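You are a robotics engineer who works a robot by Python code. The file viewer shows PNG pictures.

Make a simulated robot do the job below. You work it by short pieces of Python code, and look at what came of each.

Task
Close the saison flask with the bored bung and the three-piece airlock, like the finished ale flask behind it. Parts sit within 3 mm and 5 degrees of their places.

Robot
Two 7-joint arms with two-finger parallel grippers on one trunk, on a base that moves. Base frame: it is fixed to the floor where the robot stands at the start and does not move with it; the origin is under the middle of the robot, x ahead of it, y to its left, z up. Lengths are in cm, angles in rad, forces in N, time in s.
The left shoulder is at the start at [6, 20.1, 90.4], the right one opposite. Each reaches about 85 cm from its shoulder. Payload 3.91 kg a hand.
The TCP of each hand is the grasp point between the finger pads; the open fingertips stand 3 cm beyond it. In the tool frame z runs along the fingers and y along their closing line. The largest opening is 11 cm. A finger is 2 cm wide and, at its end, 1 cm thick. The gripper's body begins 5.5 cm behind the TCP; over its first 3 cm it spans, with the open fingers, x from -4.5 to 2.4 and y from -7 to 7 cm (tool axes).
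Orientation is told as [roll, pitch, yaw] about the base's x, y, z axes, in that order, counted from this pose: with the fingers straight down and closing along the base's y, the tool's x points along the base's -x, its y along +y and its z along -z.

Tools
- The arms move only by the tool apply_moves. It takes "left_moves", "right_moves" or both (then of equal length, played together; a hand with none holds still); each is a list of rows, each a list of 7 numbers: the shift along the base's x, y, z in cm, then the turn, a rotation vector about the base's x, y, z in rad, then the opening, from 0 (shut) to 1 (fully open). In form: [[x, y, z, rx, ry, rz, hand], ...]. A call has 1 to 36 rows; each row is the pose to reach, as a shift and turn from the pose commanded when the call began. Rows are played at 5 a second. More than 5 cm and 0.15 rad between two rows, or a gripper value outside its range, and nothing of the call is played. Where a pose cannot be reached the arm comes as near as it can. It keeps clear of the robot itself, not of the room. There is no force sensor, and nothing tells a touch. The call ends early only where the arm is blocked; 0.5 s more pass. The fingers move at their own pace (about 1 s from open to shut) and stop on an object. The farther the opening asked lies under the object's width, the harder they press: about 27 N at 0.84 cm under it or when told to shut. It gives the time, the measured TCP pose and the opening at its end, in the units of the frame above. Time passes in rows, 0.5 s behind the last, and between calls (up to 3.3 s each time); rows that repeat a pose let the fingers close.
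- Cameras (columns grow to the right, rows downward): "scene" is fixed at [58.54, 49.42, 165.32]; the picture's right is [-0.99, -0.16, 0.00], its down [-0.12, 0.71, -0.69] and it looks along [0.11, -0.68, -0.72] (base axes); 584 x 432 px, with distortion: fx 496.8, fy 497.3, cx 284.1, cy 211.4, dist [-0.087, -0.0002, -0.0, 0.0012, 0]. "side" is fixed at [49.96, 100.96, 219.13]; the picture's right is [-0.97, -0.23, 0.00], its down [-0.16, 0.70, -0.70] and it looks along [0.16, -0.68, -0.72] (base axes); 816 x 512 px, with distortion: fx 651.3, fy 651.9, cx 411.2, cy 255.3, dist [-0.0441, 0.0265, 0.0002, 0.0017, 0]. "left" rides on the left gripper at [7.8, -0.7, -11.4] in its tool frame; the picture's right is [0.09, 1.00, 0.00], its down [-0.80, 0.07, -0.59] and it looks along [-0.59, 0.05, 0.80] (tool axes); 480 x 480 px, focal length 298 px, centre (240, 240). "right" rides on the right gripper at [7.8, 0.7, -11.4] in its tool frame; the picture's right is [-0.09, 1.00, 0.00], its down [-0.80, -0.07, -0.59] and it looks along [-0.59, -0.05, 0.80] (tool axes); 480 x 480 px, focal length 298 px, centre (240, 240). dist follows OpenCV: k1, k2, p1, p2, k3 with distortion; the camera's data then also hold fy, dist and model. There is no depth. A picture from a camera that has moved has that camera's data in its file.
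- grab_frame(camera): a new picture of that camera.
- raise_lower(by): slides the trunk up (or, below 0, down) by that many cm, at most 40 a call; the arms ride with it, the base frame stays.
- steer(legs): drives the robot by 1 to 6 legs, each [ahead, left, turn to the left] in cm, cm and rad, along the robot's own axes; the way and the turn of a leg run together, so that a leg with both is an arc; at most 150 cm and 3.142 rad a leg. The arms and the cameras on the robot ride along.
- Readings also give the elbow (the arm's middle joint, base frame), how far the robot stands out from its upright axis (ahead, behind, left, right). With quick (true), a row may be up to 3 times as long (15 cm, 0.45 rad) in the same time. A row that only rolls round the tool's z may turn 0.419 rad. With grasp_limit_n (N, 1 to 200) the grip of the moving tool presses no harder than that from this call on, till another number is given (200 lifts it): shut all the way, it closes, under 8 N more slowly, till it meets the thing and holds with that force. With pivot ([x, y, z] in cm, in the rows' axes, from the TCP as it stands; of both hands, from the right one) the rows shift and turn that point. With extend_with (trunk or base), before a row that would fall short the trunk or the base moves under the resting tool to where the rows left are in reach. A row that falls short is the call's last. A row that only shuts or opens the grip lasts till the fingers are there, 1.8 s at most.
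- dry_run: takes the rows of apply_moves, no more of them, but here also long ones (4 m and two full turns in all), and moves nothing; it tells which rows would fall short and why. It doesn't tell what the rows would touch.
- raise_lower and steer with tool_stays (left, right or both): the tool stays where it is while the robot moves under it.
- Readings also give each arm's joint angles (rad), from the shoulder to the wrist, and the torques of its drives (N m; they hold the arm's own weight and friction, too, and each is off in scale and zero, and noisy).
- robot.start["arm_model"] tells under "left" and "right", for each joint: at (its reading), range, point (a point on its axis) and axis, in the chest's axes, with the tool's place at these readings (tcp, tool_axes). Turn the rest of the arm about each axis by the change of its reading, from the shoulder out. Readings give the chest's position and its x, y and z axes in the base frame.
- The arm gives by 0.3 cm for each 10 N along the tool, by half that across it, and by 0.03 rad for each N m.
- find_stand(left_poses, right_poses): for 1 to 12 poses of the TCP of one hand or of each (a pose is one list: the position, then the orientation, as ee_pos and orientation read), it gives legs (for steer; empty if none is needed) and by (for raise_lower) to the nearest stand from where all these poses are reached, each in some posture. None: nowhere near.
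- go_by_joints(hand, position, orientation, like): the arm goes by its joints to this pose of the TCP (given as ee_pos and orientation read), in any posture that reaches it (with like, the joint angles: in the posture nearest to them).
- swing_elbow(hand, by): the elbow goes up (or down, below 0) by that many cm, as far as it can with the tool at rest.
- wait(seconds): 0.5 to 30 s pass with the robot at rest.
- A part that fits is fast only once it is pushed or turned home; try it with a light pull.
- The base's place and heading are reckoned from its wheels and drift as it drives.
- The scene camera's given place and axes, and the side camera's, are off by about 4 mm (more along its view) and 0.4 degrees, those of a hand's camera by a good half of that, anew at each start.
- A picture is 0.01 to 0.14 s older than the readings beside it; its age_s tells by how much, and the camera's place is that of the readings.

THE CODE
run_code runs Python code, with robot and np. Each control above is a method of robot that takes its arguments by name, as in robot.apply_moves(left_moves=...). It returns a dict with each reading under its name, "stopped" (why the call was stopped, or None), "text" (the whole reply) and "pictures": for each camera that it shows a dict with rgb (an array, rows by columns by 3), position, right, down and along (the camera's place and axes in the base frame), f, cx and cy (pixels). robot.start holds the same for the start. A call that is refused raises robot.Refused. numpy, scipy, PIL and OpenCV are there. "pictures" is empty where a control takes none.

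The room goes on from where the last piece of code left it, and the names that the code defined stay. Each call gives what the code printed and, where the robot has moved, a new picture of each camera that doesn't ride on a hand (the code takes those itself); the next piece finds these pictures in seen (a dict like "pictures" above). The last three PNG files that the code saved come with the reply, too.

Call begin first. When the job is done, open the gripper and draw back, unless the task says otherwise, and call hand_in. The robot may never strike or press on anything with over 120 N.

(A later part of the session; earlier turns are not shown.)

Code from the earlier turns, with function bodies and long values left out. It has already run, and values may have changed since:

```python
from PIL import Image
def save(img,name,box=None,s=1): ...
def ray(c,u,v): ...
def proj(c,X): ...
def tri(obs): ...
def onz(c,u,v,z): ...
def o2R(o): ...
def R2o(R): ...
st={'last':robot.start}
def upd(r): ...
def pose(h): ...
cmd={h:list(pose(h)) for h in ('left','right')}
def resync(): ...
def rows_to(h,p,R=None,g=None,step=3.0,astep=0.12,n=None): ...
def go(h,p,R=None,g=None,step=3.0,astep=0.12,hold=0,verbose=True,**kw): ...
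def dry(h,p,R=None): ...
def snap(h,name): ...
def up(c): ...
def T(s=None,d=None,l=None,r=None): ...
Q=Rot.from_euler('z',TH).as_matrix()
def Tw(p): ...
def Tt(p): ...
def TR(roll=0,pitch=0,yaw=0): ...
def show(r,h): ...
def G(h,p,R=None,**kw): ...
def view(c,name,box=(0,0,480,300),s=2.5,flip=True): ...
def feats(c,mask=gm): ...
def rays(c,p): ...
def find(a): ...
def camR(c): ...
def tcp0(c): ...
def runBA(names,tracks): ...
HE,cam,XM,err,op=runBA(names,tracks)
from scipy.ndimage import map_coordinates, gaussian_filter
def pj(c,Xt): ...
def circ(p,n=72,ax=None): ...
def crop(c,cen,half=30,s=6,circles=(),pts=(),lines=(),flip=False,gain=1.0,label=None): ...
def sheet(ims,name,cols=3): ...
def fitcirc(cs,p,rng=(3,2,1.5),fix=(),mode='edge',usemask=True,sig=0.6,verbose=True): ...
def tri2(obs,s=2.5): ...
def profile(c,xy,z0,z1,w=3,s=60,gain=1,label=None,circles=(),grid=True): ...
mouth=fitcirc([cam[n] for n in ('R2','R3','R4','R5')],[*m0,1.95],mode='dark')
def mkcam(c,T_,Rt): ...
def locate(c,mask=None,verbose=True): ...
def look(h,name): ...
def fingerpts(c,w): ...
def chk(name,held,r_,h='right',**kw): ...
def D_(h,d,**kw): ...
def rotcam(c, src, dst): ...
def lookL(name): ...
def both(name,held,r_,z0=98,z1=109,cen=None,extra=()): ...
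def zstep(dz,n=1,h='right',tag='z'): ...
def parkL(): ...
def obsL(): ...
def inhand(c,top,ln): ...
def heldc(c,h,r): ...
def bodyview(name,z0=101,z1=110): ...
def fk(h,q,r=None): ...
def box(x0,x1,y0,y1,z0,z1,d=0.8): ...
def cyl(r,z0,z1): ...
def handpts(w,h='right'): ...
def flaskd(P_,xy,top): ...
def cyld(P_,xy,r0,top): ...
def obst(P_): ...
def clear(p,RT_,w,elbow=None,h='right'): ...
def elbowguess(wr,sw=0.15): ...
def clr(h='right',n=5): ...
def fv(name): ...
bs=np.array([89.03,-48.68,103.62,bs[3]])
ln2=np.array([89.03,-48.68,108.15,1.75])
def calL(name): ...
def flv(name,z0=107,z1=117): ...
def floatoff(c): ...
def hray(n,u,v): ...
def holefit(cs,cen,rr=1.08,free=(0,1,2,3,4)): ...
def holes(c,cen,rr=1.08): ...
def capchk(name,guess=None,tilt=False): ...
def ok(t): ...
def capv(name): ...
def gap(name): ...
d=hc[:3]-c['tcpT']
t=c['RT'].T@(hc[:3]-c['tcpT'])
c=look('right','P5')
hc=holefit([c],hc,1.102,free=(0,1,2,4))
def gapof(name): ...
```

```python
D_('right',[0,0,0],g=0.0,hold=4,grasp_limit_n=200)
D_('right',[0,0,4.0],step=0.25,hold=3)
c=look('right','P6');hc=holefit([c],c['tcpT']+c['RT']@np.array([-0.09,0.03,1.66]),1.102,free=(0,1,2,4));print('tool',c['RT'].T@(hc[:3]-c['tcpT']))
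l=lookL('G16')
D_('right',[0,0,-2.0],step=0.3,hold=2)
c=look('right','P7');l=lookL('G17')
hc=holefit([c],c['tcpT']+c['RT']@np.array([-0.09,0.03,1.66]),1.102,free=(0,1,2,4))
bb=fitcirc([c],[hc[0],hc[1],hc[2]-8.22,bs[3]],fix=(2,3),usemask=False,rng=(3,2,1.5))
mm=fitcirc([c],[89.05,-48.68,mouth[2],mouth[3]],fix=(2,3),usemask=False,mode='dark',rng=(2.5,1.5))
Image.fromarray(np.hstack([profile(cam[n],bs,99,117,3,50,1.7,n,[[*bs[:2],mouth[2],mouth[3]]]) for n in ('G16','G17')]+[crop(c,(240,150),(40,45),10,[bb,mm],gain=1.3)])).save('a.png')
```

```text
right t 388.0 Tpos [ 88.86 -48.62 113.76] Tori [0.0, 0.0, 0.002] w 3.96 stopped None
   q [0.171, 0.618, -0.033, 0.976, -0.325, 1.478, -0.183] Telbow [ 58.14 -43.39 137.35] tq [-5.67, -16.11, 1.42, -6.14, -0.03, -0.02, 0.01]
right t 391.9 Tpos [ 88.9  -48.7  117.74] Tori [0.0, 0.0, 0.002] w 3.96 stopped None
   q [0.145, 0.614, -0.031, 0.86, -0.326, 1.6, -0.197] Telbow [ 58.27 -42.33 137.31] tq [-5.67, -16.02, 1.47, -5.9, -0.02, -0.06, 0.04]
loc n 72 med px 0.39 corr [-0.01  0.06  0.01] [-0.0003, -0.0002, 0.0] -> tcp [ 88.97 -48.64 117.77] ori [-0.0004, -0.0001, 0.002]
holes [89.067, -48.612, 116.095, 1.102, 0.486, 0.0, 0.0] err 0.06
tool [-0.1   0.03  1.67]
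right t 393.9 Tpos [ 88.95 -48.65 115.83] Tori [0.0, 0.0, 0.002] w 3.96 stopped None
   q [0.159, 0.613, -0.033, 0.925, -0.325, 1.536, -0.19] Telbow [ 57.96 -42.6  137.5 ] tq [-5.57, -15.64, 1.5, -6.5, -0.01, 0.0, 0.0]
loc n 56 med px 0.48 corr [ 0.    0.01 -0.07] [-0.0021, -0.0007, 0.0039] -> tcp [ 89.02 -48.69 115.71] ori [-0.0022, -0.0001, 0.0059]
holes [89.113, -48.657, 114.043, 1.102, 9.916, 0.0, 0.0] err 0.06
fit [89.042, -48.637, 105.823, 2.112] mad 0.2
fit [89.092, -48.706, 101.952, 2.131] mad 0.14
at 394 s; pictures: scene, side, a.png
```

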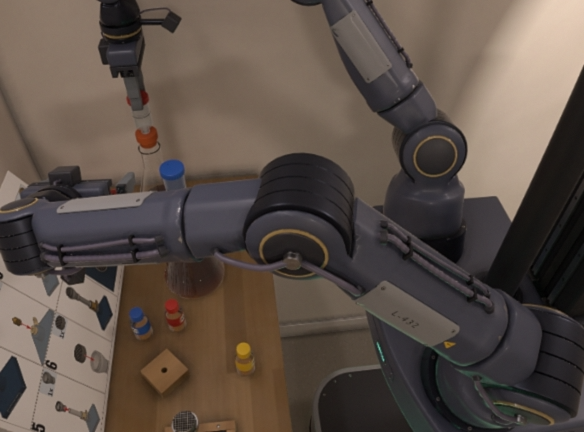

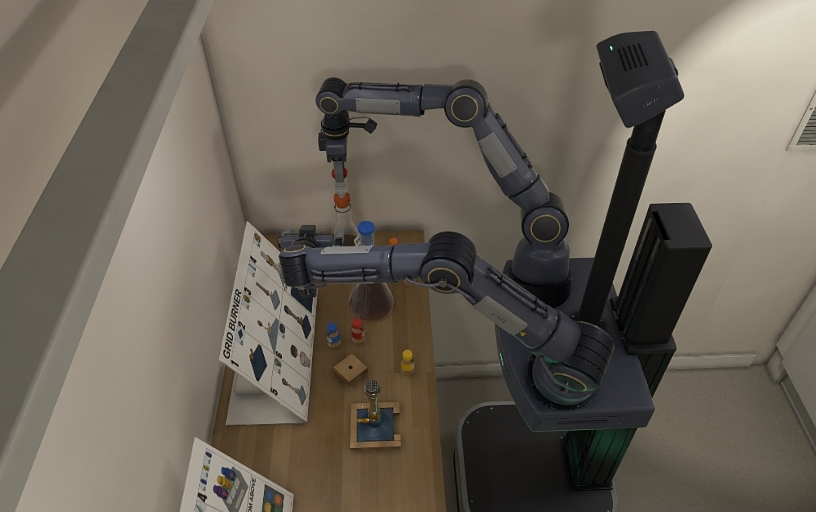

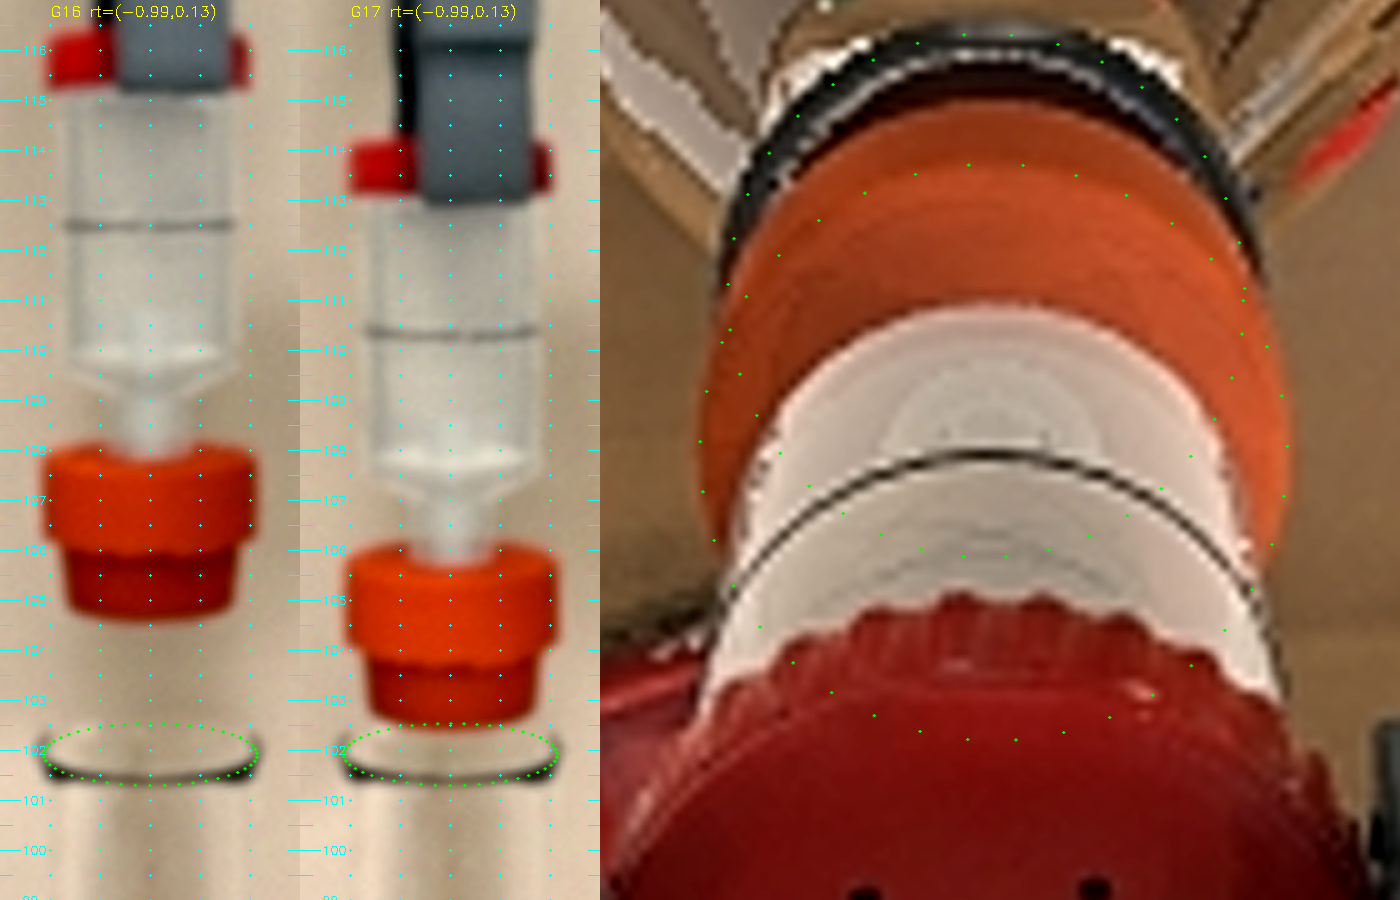

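```python
D_('right',[0.03,-0.05,0],hold=1,verbose=False)
zstep(-0.5,4);gap('G18')
for i in range(5):
    zstep(-0.2,1);gap('G19')
upd(robot.wait(seconds=1));gapof('G19')
zstep(0.25,3);gap('G20');gapof('G20')
```

```text
cmd z 115.26 meas [ 88.91 -48.78 115.27] ori [0.0, 0.0, 0.002] w 3.96 tq [-5.58, -16.38, 1.46, -6.02, -0.01, -0.01, 0.02] None
cmd z 114.76 meas [ 89.07 -48.71 114.79] ori [0.0, 0.0, 0.002] w 3.96 tq [-5.46, -15.53, 1.33, -6.52, -0.01, 0.08, -0.02] None
cmd z 114.26 meas [ 88.96 -48.64 114.34] ori [0.0, 0.0, 0.002] w 3.96 tq [-5.7, -15.79, 1.58, -6.42, 0.01, 0.0, 0.01] None
cmd z 113.76 meas [ 89.01 -48.82 113.65] ori [0.0, -0.002, 0.002] w 3.96 tq [-5.76, -15.67, 1.51, -6.19, -0.01, 0.06, 0.0] None
   rim 101.56 bung-rim -1.25 line-bung 7.90
cmd z 113.56 meas [ 88.94 -48.8  113.62] ori [0.0, 0.0, 0.002] w 3.96 tq [-5.76, -16.4, 1.48, -6.15, 0.0, 0.02, 0.01] None
   rim 101.56 bung-rim -1.39 line-bung 7.90
cmd z 113.36 meas [ 89.02 -48.83 113.56] ori [-0.001, -0.004, 0.002] w 3.96 tq [-5.05, -14.09, 0.98, -5.15, -0.04, 0.26, 0.03] None
   rim 101.54 bung-rim -1.47 line-bung 7.90
cmd z 113.16 meas [ 89.01 -48.81 113.55] ori [-0.001, -0.006, 0.002] w 3.96 tq [-4.43, -11.94, 0.71, -3.82, 0.03, 0.42, 0.04] None
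   rim 101.55 bung-rim -1.47 line-bung 7.89
cmd z 112.96 meas [ 89.01 -48.81 113.55] ori [-0.001, -0.006, 0.002] w 3.96 tq [-3.78, -10.49, 0.73, -2.38, 0.14, 0.31, 0.01] None
   rim 101.54 bung-rim -1.46 line-bung 7.88
cmd z 112.76 meas [ 89.   -48.79 113.54] ori [-0.002, -0.01, 0.002] w 3.96 tq [-3.26, -8.4, 0.56, -1.23, 0.17, 0.38, 0.01] None
   rim 101.53 bung-rim -1.46 line-bung 7.88
G19    rim 101.53 bung-rim -1.46 line-bung 7.88  head x -0.100 shank x -0.116
cmd z 113.01 meas [ 89.04 -48.8  113.54] ori [-0.001, -0.006, 0.002] w 3.96 tq [-4.08, -10.41, 0.74, -2.76, 0.11, -0.1, 0.02] None
cmd z 113.26 meas [ 89.05 -48.81 113.55] ori [0.001, -0.005, 0.002] w 3.96 tq [-4.7, -12.39, 1.04, -4.28, 0.08, -0.12, 0.02] None
cmd z 113.51 meas [ 89.03 -48.82 113.56] ori [0.0, 0.0, 0.003] w 3.96 tq [-5.12, -15.34, 1.39, -6.13, 0.06, 0.05, -0.02] None
   rim 101.52 bung-rim -1.46 line-bung 7.90
G20    rim 101.52 bung-rim -1.46 line-bung 7.90  head x -0.032 shank x -0.043
at 408 s; pictures: scene, side
```

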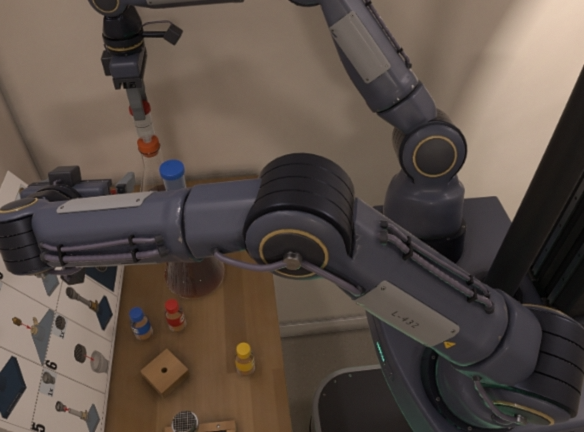

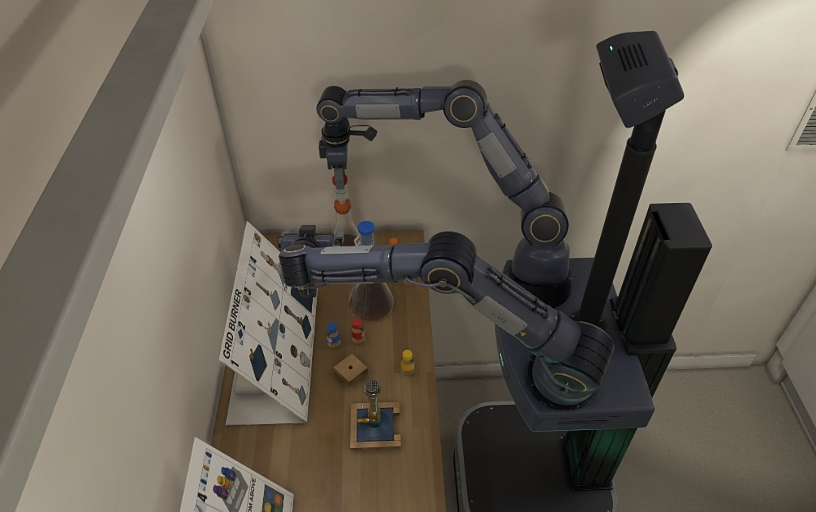

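```python
for i in range(6):
    zstep(0.05,1);rim,g_=gap('G21')
    if g_>-1.41 or st['last']['right_joint torques'][1]<-17.6: break
```

```text
cmd z 113.56 meas [ 89.04 -48.82 113.56] ori [0.002, 0.0, 0.003] w 3.96 tq [-5.59, -15.34, 1.38, -6.05, -0.03, -0.04, 0.02] None
   rim 101.52 bung-rim -1.46 line-bung 7.89
cmd z 113.61 meas [ 89.05 -48.82 113.56] ori [0.002, 0.0, 0.003] w 3.96 tq [-5.6, -15.43, 1.46, -5.94, -0.02, -0.05, 0.0] None
   rim 101.53 bung-rim -1.46 line-bung 7.90
cmd z 113.66 meas [ 89.06 -48.75 113.66] ori [0.002, 0.0, 0.003] w 3.96 tq [-5.62, -15.92, 1.38, -6.28, -0.01, 0.02, 0.01] None
   rim 101.55 bung-rim -1.39 line-bung 7.90
at 410 s; pictures: scene, side
```

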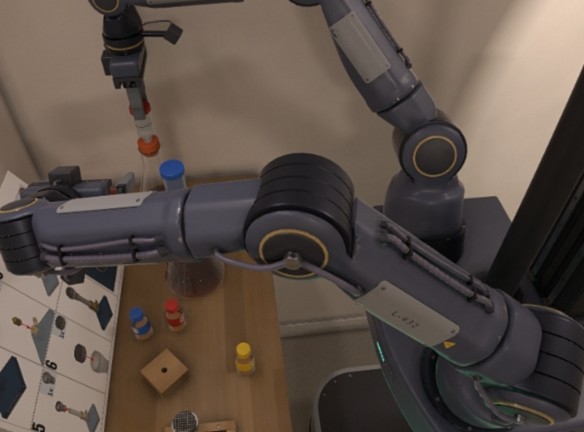

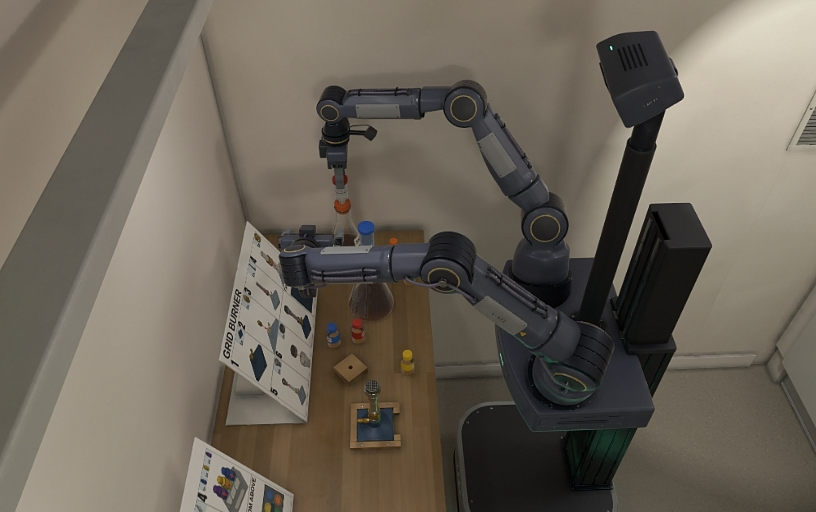

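```python
zstep(-0.2,1)
D_('right',[0,0,0],g=0.58,hold=4);gap('G22')
D_('right',[0,0,5],step=1)
G('right',[80,-48.7,120],step=2)
RB=TR(0,-1.05,0);RBt=Q.T@RB
# lower tip corner (tool x=+1,z=3) to sit 0.3 past the axis and 0.3 above the rim
pb=np.array([89.05+0.3,-48.68,102.4])-RBt@np.array([1,0,3]);print('pb',pb)
print(clear(pb,RBt,6.4,elbowguess(pb-20.5*RBt[:,2]))[:8])
dry('right',Tw([78,-48.7,112]),RB)
G('right',[78,-48.7,114],RB,step=1.5,astep=0.08);clr()
dry('right',Tw([79,-48.7,pb[2]]),RB)
G('right',[79,-48.7,pb[2]+0.3],RB,step=1.5,hold=1);clr()
dry('right',Tw(pb),RB)
c=look('right','T1');view(c,'a.png')
```

```text
cmd z 113.46 meas [ 89.12 -48.7  113.62] ori [0.002, -0.002, 0.003] w 3.96 tq [-5.44, -15.07, 1.34, -6.09, -0.03, 0.0, 0.01] None
right t 412.4 Tpos [ 89.11 -48.71 113.58] Tori [0.002, 0.0, 0.003] w 6.35 stopped None
   q [0.171, 0.62, -0.037, 0.979, -0.321, 1.473, -0.185] Telbow [ 57.97 -43.19 137.2 ] tq [-5.66, -15.86, 1.51, -5.97, -0.04, 0.02, 0.01]
   rim 101.53 bung-rim -1.47 line-bung 7.90
right t 413.8 Tpos [ 88.84 -48.82 118.45] Tori [0.002, 0.0, 0.003] w 6.35 stopped None
   q [0.14, 0.614, -0.037, 0.838, -0.323, 1.621, -0.202] Telbow [ 58.47 -42.12 137.52] tq [-5.86, -15.11, 1.08, -6.16, -0.05, 0.07, 0.02]
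right t 415.2 Tpos [ 80.25 -48.81 119.94] Tori [0.002, -0.002, 0.003] w 6.35 stopped None
   q [0.147, 0.319, -0.047, 1.236, -0.328, 1.518, -0.188] Telbow [ 49.49 -42.96 142.11] tq [-3.96, -11.28, 1.6, -6.34, 0.05, 0.1, -0.03]
pb [ 87.25 -48.68 104.76]
[(1.0, 'fing', 'saison'), (2.6, 'box', 'saison'), (3.2, 'rail', 'saison'), (4.8, 'rail', 'wall'), (6.1, 'fing', 'wall'), (6.2, 'j6', 'wall'), (6.7, 'wrist', 'saison'), (6.8, 'fore', 'wall')]
every row is in reach
right t 418.6 Tpos [ 78.09 -48.77 113.92] Tori [0.001, -1.05, -0.001] w 6.35 stopped None
   q [0.072, -0.049, -0.463, 2.169, 1.7, 0.293, -2.29] Telbow [ 37.08 -41.98 144.04] tq [-2.09, -4.67, 1.89, -5.05, 0.19, 0.56, 0.01]
clear [(4.7, 'rail', 'wall'), (6.1, 'fing', 'wall'), (6.1, 'j6', 'wall'), (6.5, 'fing', 'saison'), (6.7, 'fore', 'wall')]
every row is in reach
right t 420.3 Tpos [ 79.1  -48.87 105.12] Tori [-0.001, -1.05, 0.001] w 6.35 stopped None
   q [0.143, 0.262, -0.539, 2.22, 2.204, 0.614, -2.81] Telbow [ 47.22 -43.04 142.92] tq [-2.97, -8.64, 0.93, -3.5, 0.1, 0.85, 0.06]
clear [(4.6, 'rail', 'wall'), (5.2, 'fing', 'saison'), (6.0, 'fing', 'wall'), (6.0, 'j6', 'wall'), (6.6, 'fore', 'wall')]
every row is in reach
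loc n 64 med px 0.45 corr [-0.04  0.09  0.  ] [-0.0002, -0.0006, 0.0013] -> tcp [ 79.17 -48.74 105.09] ori [-0.0017, -1.0505, 0.0029]
at 420 s; pictures: scene, side, a.png
```

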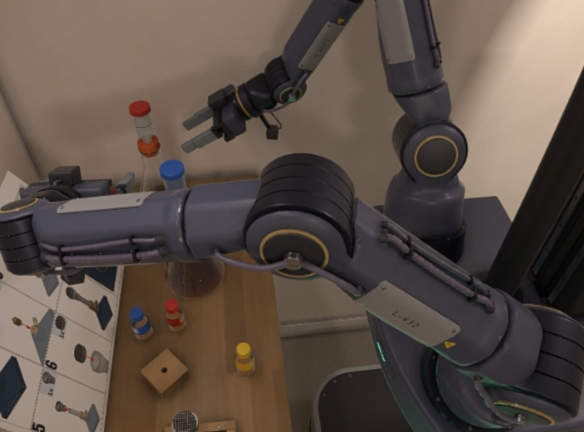

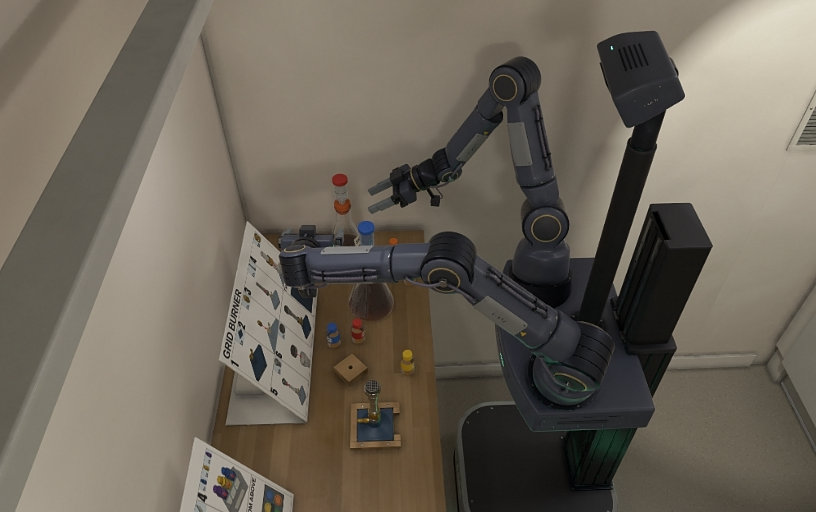

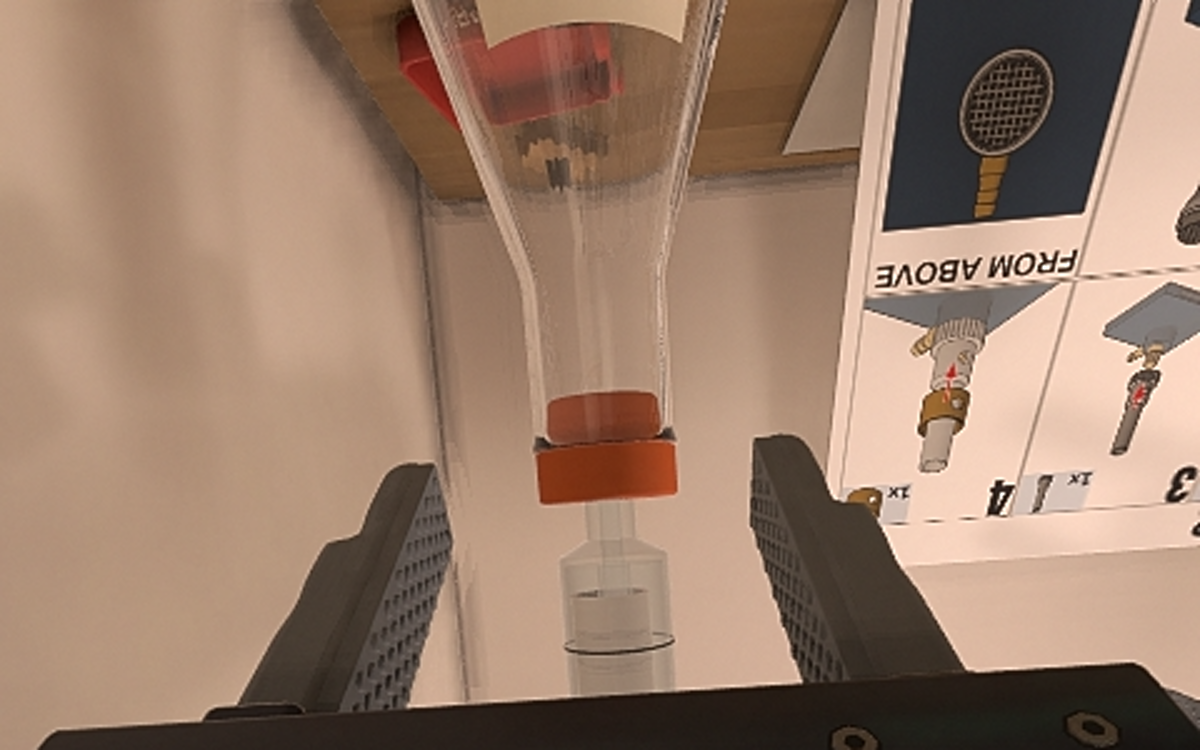

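```python
G('right',[84,-48.66,pb[2]],step=0.8,hold=1);clr()
G('right',[pb[0]-0.15,-48.62,pb[2]-0.05],step=0.4,hold=2);clr()
def sideview(name):
    c=look('right',name);l=lookL('L'+name)
    Image.fromarray(np.hstack([profile(l,bs,99,109,3.5,85,1.5,'L'),profile(c,bs,99,109,4.5,85,1.3,'R')])).save('a.png');return c
c=sideview('T2')
```

```text
right t 422.0 Tpos [ 84.22 -48.82 104.71] Tori [-0.001, -1.049, 0.003] w 6.35 stopped None
   q [0.105, 0.372, -0.508, 2.079, 2.257, 0.565, -2.759] Telbow [ 50.84 -42.49 141.9 ] tq [-4.03, -10.64, 0.56, -3.56, 0.28, 0.99, -0.03]
clear [(1.3, 'fing', 'saison'), (4.7, 'rail', 'wall'), (5.6, 'box', 'saison'), (6.0, 'fing', 'wall'), (6.1, 'j6', 'wall')]
right t 424.1 Tpos [ 87.22 -48.72 104.59] Tori [-0.001, -1.049, 0.003] w 6.35 stopped None
   q [0.089, 0.436, -0.489, 1.986, 2.267, 0.531, -2.719] Telbow [ 52.98 -41.74 140.63] tq [-4.05, -11.55, 0.67, -3.97, 0.29, 0.98, -0.03]
clear [(0.9, 'fing', 'saison'), (2.6, 'box', 'saison'), (3.3, 'rail', 'saison'), (4.8, 'rail', 'wall'), (6.1, 'fing', 'wall')]
loc n 36 med px 0.57 corr [-0.    0.02  0.03] [0.001, -0.0018, 0.0004] -> tcp [ 87.27 -48.72 104.67] ori [0.0, -1.051, 0.0025]
at 424 s; pictures: scene, side, a.png
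```

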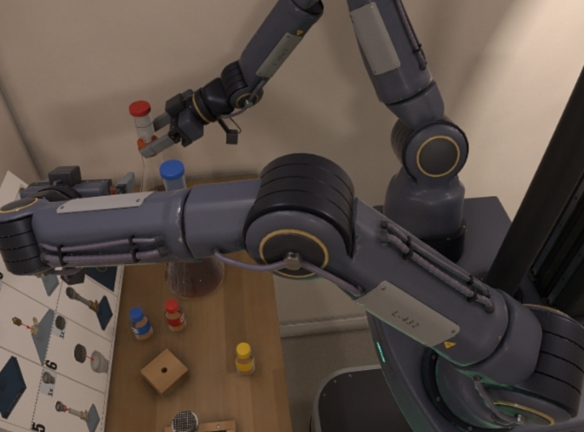

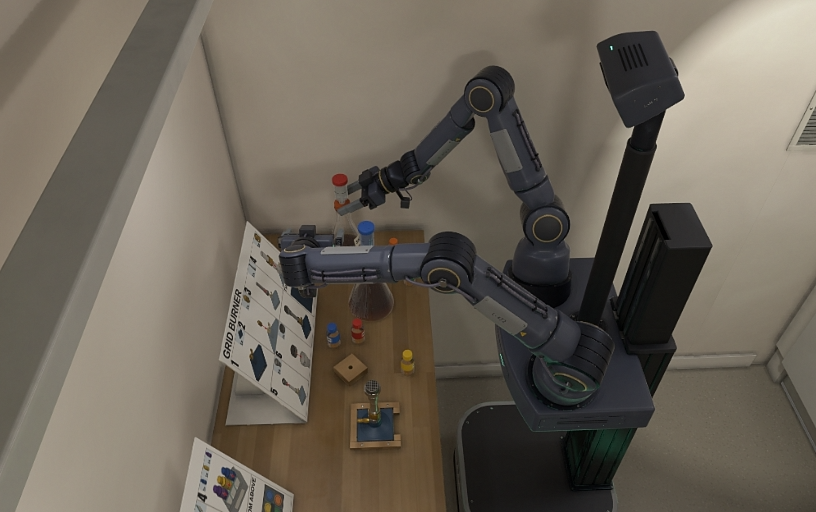

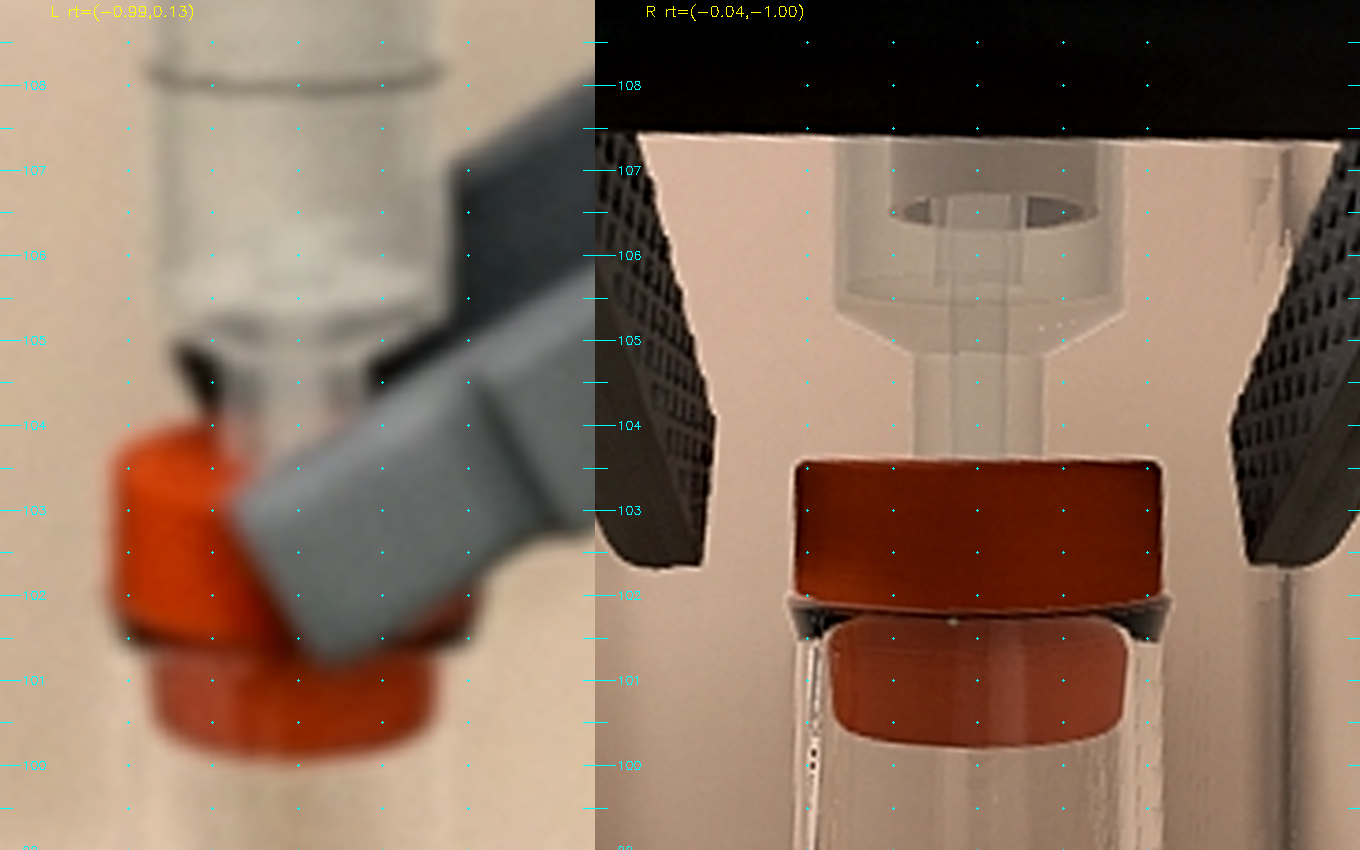

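```python
def seam(name):
    c=snap('right',name);d=dict(cam['T2']);d['rgb']=c['rgb'];cam[name]=d
    im=profile(d,bs,99,105,3,100,1,None,grid=False).astype(float);z=105-np.arange(im.shape[0])/100
    def edge(cols,z0,z1,ch,sg):
        p=gaussian_filter(im[:,cols].mean(1)[:,ch],2);g=sg*np.gradient(p);m=(z>z0)&(z<z1);w=np.maximum(g[m]-0.5*g[m].max(),0);return (w*z[m]).sum()/w.sum()
    bot=edge(slice(250,350),99.6,101,2,1)
    band=(edge(slice(100,115),100.9,101.8,0,1)+edge(slice(488,503),100.9,101.8,0,1))/2
    print('   shank bottom %.3f rim band %.3f diff %.3f'%(bot,band,bot-band));return bot-band
seam('T3')
D_('right',[0,-0.02,0],g=0.42,hold=3)
D_('right',[0,0,0],g=0.0,hold=5);seam('T4')
def push(d,n):
    for i in range(n):
        r=D_('right',d,step=0.1,hold=2,verbose=False)
        print('cmd',Tt(cmd['right'][0]),'meas',Tt(r['right_ee_pos']),'ori',np.round(R2o(Q.T@o2R(r['right_orientation'])),3).tolist(),'w',r['right_gripper_width'],'tq',r['right_joint torques'],r['stopped']);s=seam('T5')
    return s
push([0.03,0,-0.12],5)
c=sideview('T6')
```

```text
shank bottom 100.209 rim band 101.475 diff -1.266
right t 425.5 Tpos [ 87.33 -48.8  104.61] Tori [0.001, -1.049, 0.001] w 4.66 stopped None
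   q [0.089, 0.435, -0.489, 1.984, 2.262, 0.525, -2.714] Telbow [ 52.89 -42.06 140.9 ] tq [-4.12, -11.1, 0.74, -4.3, 0.2, 0.88, 0.02]
right t 427.3 Tpos [ 87.32 -48.8  104.6 ] Tori [0.004, -1.047, -0.003] w 4.05 stopped None
   q [0.091, 0.433, -0.487, 1.984, 2.258, 0.524, -2.707] Telbow [ 52.89 -42.06 140.9 ] tq [-3.95, -10.69, 0.86, -4.26, 0.16, 0.84, 0.02]
   shank bottom 100.117 rim band 101.393 diff -1.276
cmd [ 87.13 -48.64 104.59] meas [ 87.31 -48.8  104.6 ] ori [0.003, -1.047, -0.001] w 4.05 tq [-3.66, -9.75, 0.65, -3.51, 0.09, 0.49, 0.04] None
   shank bottom 100.117 rim band 101.398 diff -1.281
cmd [ 87.16 -48.64 104.47] meas [ 87.31 -48.8  104.6 ] ori [0.003, -1.049, -0.001] w 4.05 tq [-3.51, -8.61, 0.55, -2.68, 0.0, 0.17, 0.03] None
   shank bottom 100.117 rim band 101.399 diff -1.282
cmd [ 87.19 -48.64 104.35] meas [ 87.34 -48.82 104.61] ori [0.003, -1.049, -0.001] w 4.05 tq [-3.36, -7.23, 0.63, -2.32, 0.02, -0.1, 0.0] None
   shank bottom 100.118 rim band 101.369 diff -1.251
cmd [ 87.22 -48.64 104.23] meas [ 87.34 -48.83 104.61] ori [0.001, -1.053, -0.0] w 4.05 tq [-2.91, -5.23, 0.51, -1.61, -0.13, -0.56, 0.02] None
   shank bottom 100.125 rim band 101.379 diff -1.254
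cmd [ 87.25 -48.64 104.11] meas [ 87.34 -48.83 104.6 ] ori [0.001, -1.058, -0.0] w 4.05 tq [-2.9, -4.4, 0.44, -1.09, -0.14, -0.84, 0.02] None
   shank bottom 100.129 rim band 101.388 diff -1.259
loc n 39 med px 0.56 corr [-0.06  0.07  0.01] [0.0017, -0.0003, 0.0019] -> tcp [ 87.26 -48.74 104.72] ori [0.0042, -1.0587, -0.0009]
at 432 s; pictures: scene, side, a.png
```

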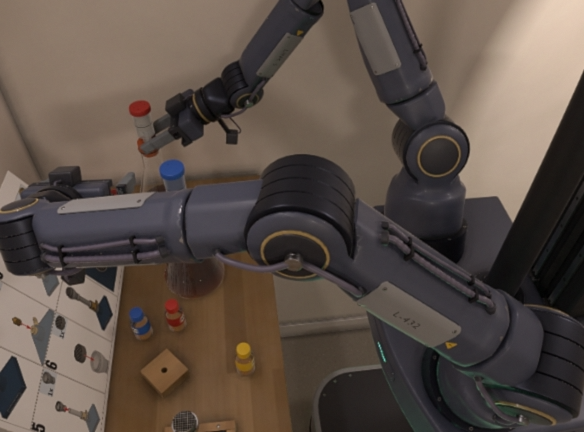

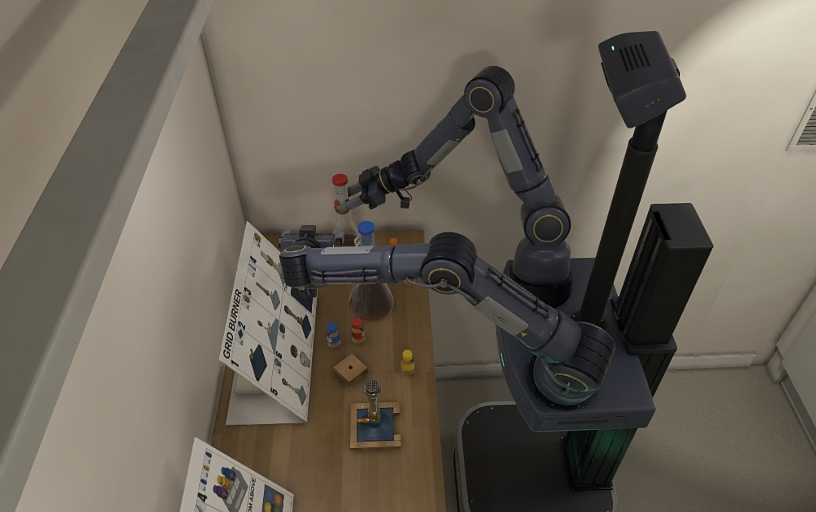

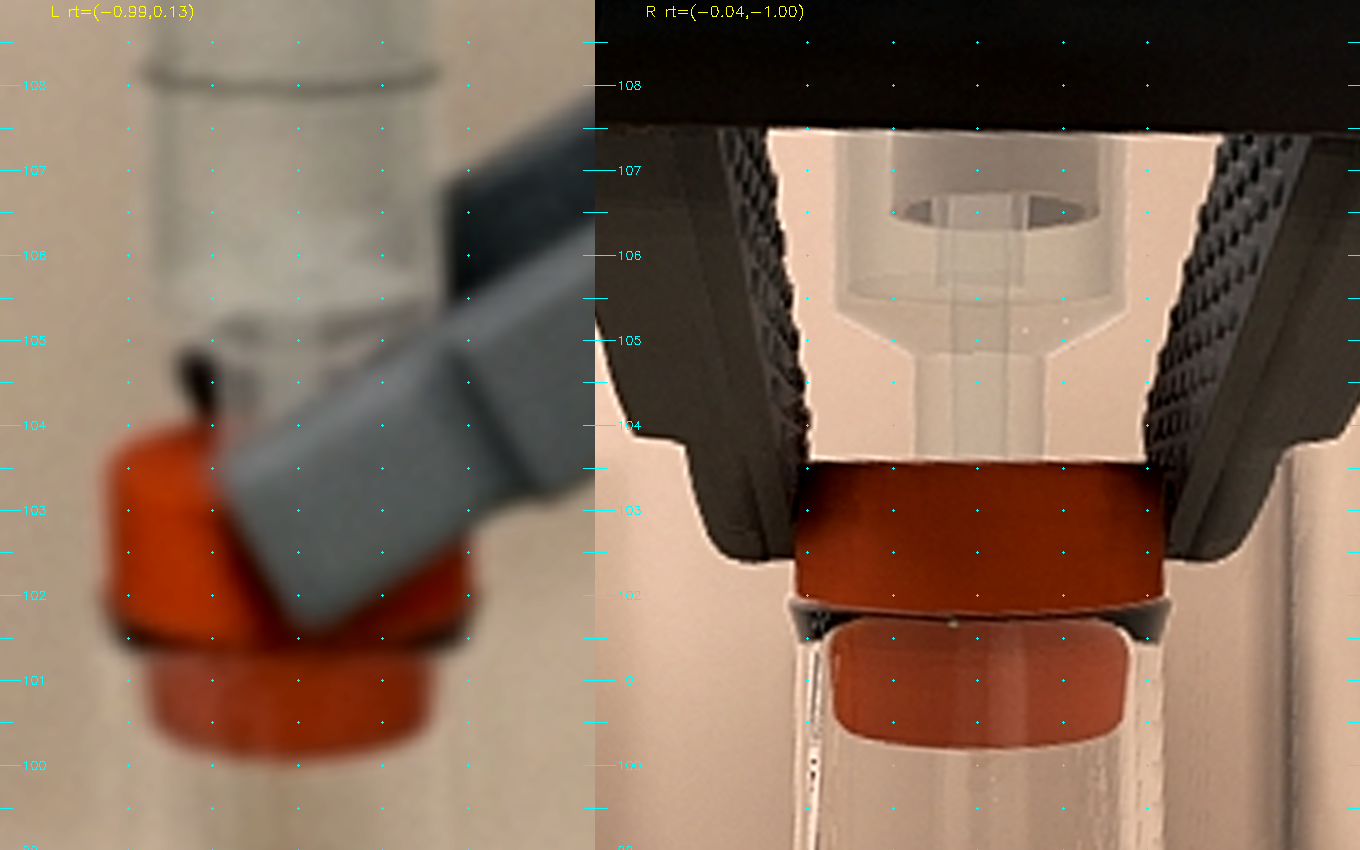

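```python
push([0.03,0,-0.12],3)
upd(robot.wait(seconds=1))
print('ease');push([-0.06,0,0.225],4)
for i in range(5):
    s=push([-0.01,0,0.05],1)
    if s>-1.20 or st['last']['right_joint torques'][1]<-12.7: break
```

```text
cmd [ 87.28 -48.64 103.99] meas [ 87.34 -48.83 104.59] ori [0.003, -1.059, 0.001] w 4.05 tq [-2.58, -3.66, 0.29, -0.64, -0.28, -1.15, 0.04] None
   shank bottom 100.134 rim band 101.395 diff -1.261
cmd [ 87.31 -48.64 103.87] meas [ 87.34 -48.82 104.58] ori [0.004, -1.062, 0.0] w 4.05 tq [-1.97, -1.64, 0.02, 0.52, -0.33, -1.65, 0.05] None
   shank bottom 100.146 rim band 101.403 diff -1.257
cmd [ 87.34 -48.64 103.75] meas [ 87.35 -48.82 104.58] ori [0.003, -1.066, 0.001] w 4.05 tq [-2.06, -1.11, -0.06, 0.68, -0.3, -1.9, 0.03] None
   shank bottom 100.157 rim band 101.407 diff -1.250
ease
cmd [ 87.28 -48.64 103.98] meas [ 87.36 -48.8  104.58] ori [0.004, -1.065, -0.002] w 4.05 tq [-2.35, -3.26, 0.2, -0.43, -0.25, -1.48, 0.01] None
   shank bottom 100.156 rim band 101.405 diff -1.249
cmd [ 87.22 -48.64 104.2 ] meas [ 87.35 -48.8  104.58] ori [0.006, -1.062, -0.001] w 4.05 tq [-2.92, -5.34, 0.34, -1.4, -0.1, -0.93, 0.02] None
   shank bottom 100.154 rim band 101.403 diff -1.248
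cmd [ 87.16 -48.64 104.43] meas [ 87.35 -48.8  104.58] ori [0.005, -1.061, -0.003] w 4.05 tq [-3.67, -7.83, 0.53, -2.65, -0.1, -0.03, -0.13] None
   shank bottom 100.151 rim band 101.402 diff -1.251
cmd [ 87.1  -48.64 104.65] meas [ 87.35 -48.8  104.58] ori [0.005, -1.059, -0.003] w 4.05 tq [-3.76, -9.41, 0.69, -2.44, -0.15, 0.19, -0.18] None
   shank bottom 100.150 rim band 101.400 diff -1.251
cmd [ 87.09 -48.64 104.7 ] meas [ 87.34 -48.8  104.58] ori [0.007, -1.059, -0.005] w 4.05 tq [-3.58, -9.18, 0.69, -2.51, -0.34, 0.16, -0.13] None
   shank bottom 100.150 rim band 101.400 diff -1.250
cmd [ 87.08 -48.64 104.75] meas [ 87.33 -48.78 104.59] ori [0.006, -1.057, -0.005] w 4.05 tq [-4.22, -10.55, 0.63, -3.13, -0.13, 0.49, -0.19] None
   shank bottom 100.147 rim band 101.398 diff -1.251
cmd [ 87.07 -48.64 104.8 ] meas [ 87.31 -48.77 104.6 ] ori [0.004, -1.054, -0.004] w 4.05 tq [-4.33, -12.11, 0.8, -4.57, 0.01, 0.99, -0.13] None
   shank bottom 100.138 rim band 101.395 diff -1.256
cmd [ 87.06 -48.64 104.85] meas [ 87.32 -48.77 104.6 ] ori [0.005, -1.052, -0.004] w 4.05 tq [-4.45, -12.6, 0.96, -5.16, 0.05, 1.19, -0.16] None
   shank bottom 100.138 rim band 101.394 diff -1.256
cmd [ 87.05 -48.64 104.9 ] meas [ 87.12 -48.72 104.6 ] ori [-0.002, -1.046, 0.004] w 4.05 tq [-5.63, -14.82, 1.18, -6.9, 0.4, 2.24, -0.06] None
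   shank bottom 100.132 rim band 101.387 diff -1.255
at 444 s; pictures: scene, side
```

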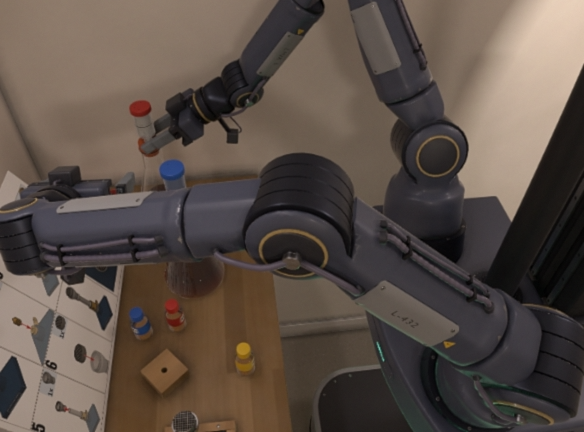

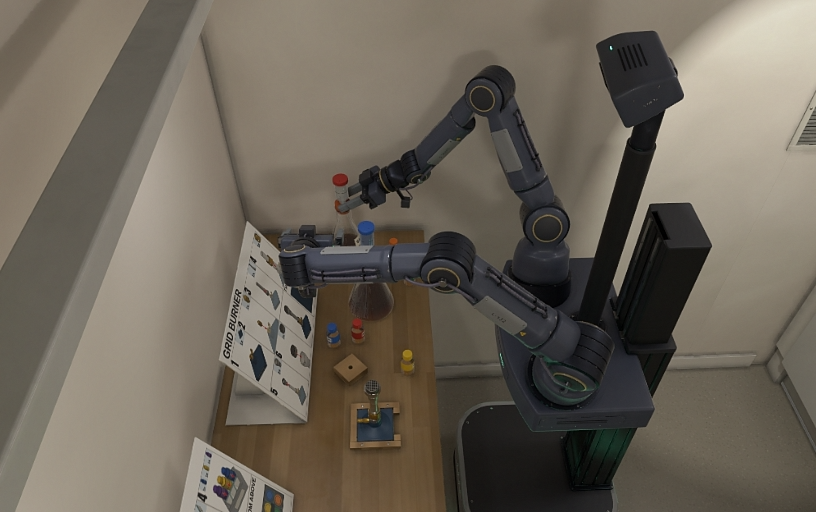

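```python
r=upd(robot.wait(seconds=0.5));show(r,'right');seam('T7')
push([0.04,0,-0.2],1)
push([0.05,0,-0.22],4)
upd(robot.wait(seconds=1))
print('ease');push([-0.05,0,0.21],4)
D_('right',[0,0,0],g=0.58,hold=5);seam('T8')
c=sideview('T9')
```

```text
right t 445.0 Tpos [ 87.15 -48.72 104.62] Tori [-0.005, -1.045, 0.006] w 4.05 stopped None
   q [0.08, 0.428, -0.496, 1.988, 2.26, 0.52, -2.712] Telbow [ 52.76 -42.01 140.78] tq [-5.42, -14.47, 1.5, -7.0, 0.48, 2.25, 0.01]
   shank bottom 100.132 rim band 101.389 diff -1.257
cmd [ 87.09 -48.64 104.7 ] meas [ 87.13 -48.76 104.61] ori [-0.006, -1.048, 0.007] w 4.05 tq [-4.93, -11.06, 1.74, -4.96, 0.11, 1.44, 0.0] None
   shank bottom 100.136 rim band 101.392 diff -1.257
cmd [ 87.14 -48.64 104.48] meas [ 87.18 -48.79 104.74] ori [-0.002, -1.049, 0.004] w 4.05 tq [-4.64, -8.64, 1.65, -3.67, -0.11, 0.61, 0.0] None
   shank bottom 100.145 rim band 101.399 diff -1.254
cmd [ 87.19 -48.64 104.26] meas [ 87.16 -48.77 104.73] ori [-0.009, -1.055, 0.008] w 4.05 tq [-4.89, -6.53, 1.75, -2.07, -0.24, 0.09, 0.02] None
   shank bottom 100.152 rim band 101.404 diff -1.252
cmd [ 87.24 -48.64 104.04] meas [ 87.2  -48.76 104.73] ori [-0.008, -1.06, 0.007] w 4.05 tq [-4.42, -4.63, 1.67, -1.12, -0.4, -0.43, 0.01] None
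   shank bottom 100.164 rim band 101.416 diff -1.253
cmd [ 87.29 -48.64 103.82] meas [ 87.26 -48.83 104.73] ori [-0.01, -1.069, 0.008] w 4.05 tq [-3.61, -1.71, 1.51, 0.5, -0.68, -1.28, 0.01] None
   shank bottom 100.185 rim band 101.447 diff -1.262
ease
cmd [ 87.24 -48.64 104.03] meas [ 87.28 -48.86 104.73] ori [-0.006, -1.068, 0.007] w 4.05 tq [-3.6, -4.63, 1.32, -0.78, -0.59, -0.96, 0.05] None
   shank bottom 100.185 rim band 101.444 diff -1.260
cmd [ 87.19 -48.64 104.24] meas [ 87.25 -48.81 104.73] ori [-0.008, -1.064, 0.009] w 4.05 tq [-4.04, -7.38, 1.46, -2.22, -0.38, 0.05, 0.07] None
   shank bottom 100.178 rim band 101.439 diff -1.261
cmd [ 87.14 -48.64 104.45] meas [ 87.25 -48.8  104.74] ori [-0.004, -1.06, 0.004] w 4.05 tq [-4.21, -8.62, 1.62, -3.66, -0.15, 0.52, -0.03] None
   shank bottom 100.173 rim band 101.428 diff -1.255
cmd [ 87.09 -48.64 104.66] meas [ 87.19 -48.66 104.66] ori [-0.004, -1.057, 0.004] w 4.05 tq [-4.95, -9.22, 1.26, -3.46, -0.01, 0.82, -0.07] None
   shank bottom 100.165 rim band 101.413 diff -1.248
right t 458.6 Tpos [ 87.11 -48.77 104.57] Tori [0.0, -1.045, 0.0] w 6.4 stopped None
   q [0.079, 0.436, -0.501, 1.986, 2.264, 0.527, -2.71] Telbow [ 52.86 -41.54 140.74] tq [-4.02, -10.93, 0.61, -4.31, 0.2, 0.89, 0.0]
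   shank bottom 100.166 rim band 101.491 diff -1.326
loc n 36 med px 0.54 corr [-0.01 -0.01  0.07] [0.002, -0.0016, 0.0001] -> tcp [ 87.17 -48.75 104.7 ] ori [0.0031, -1.047, -0.0026]
at 459 s; pictures: scene, side, a.png
```

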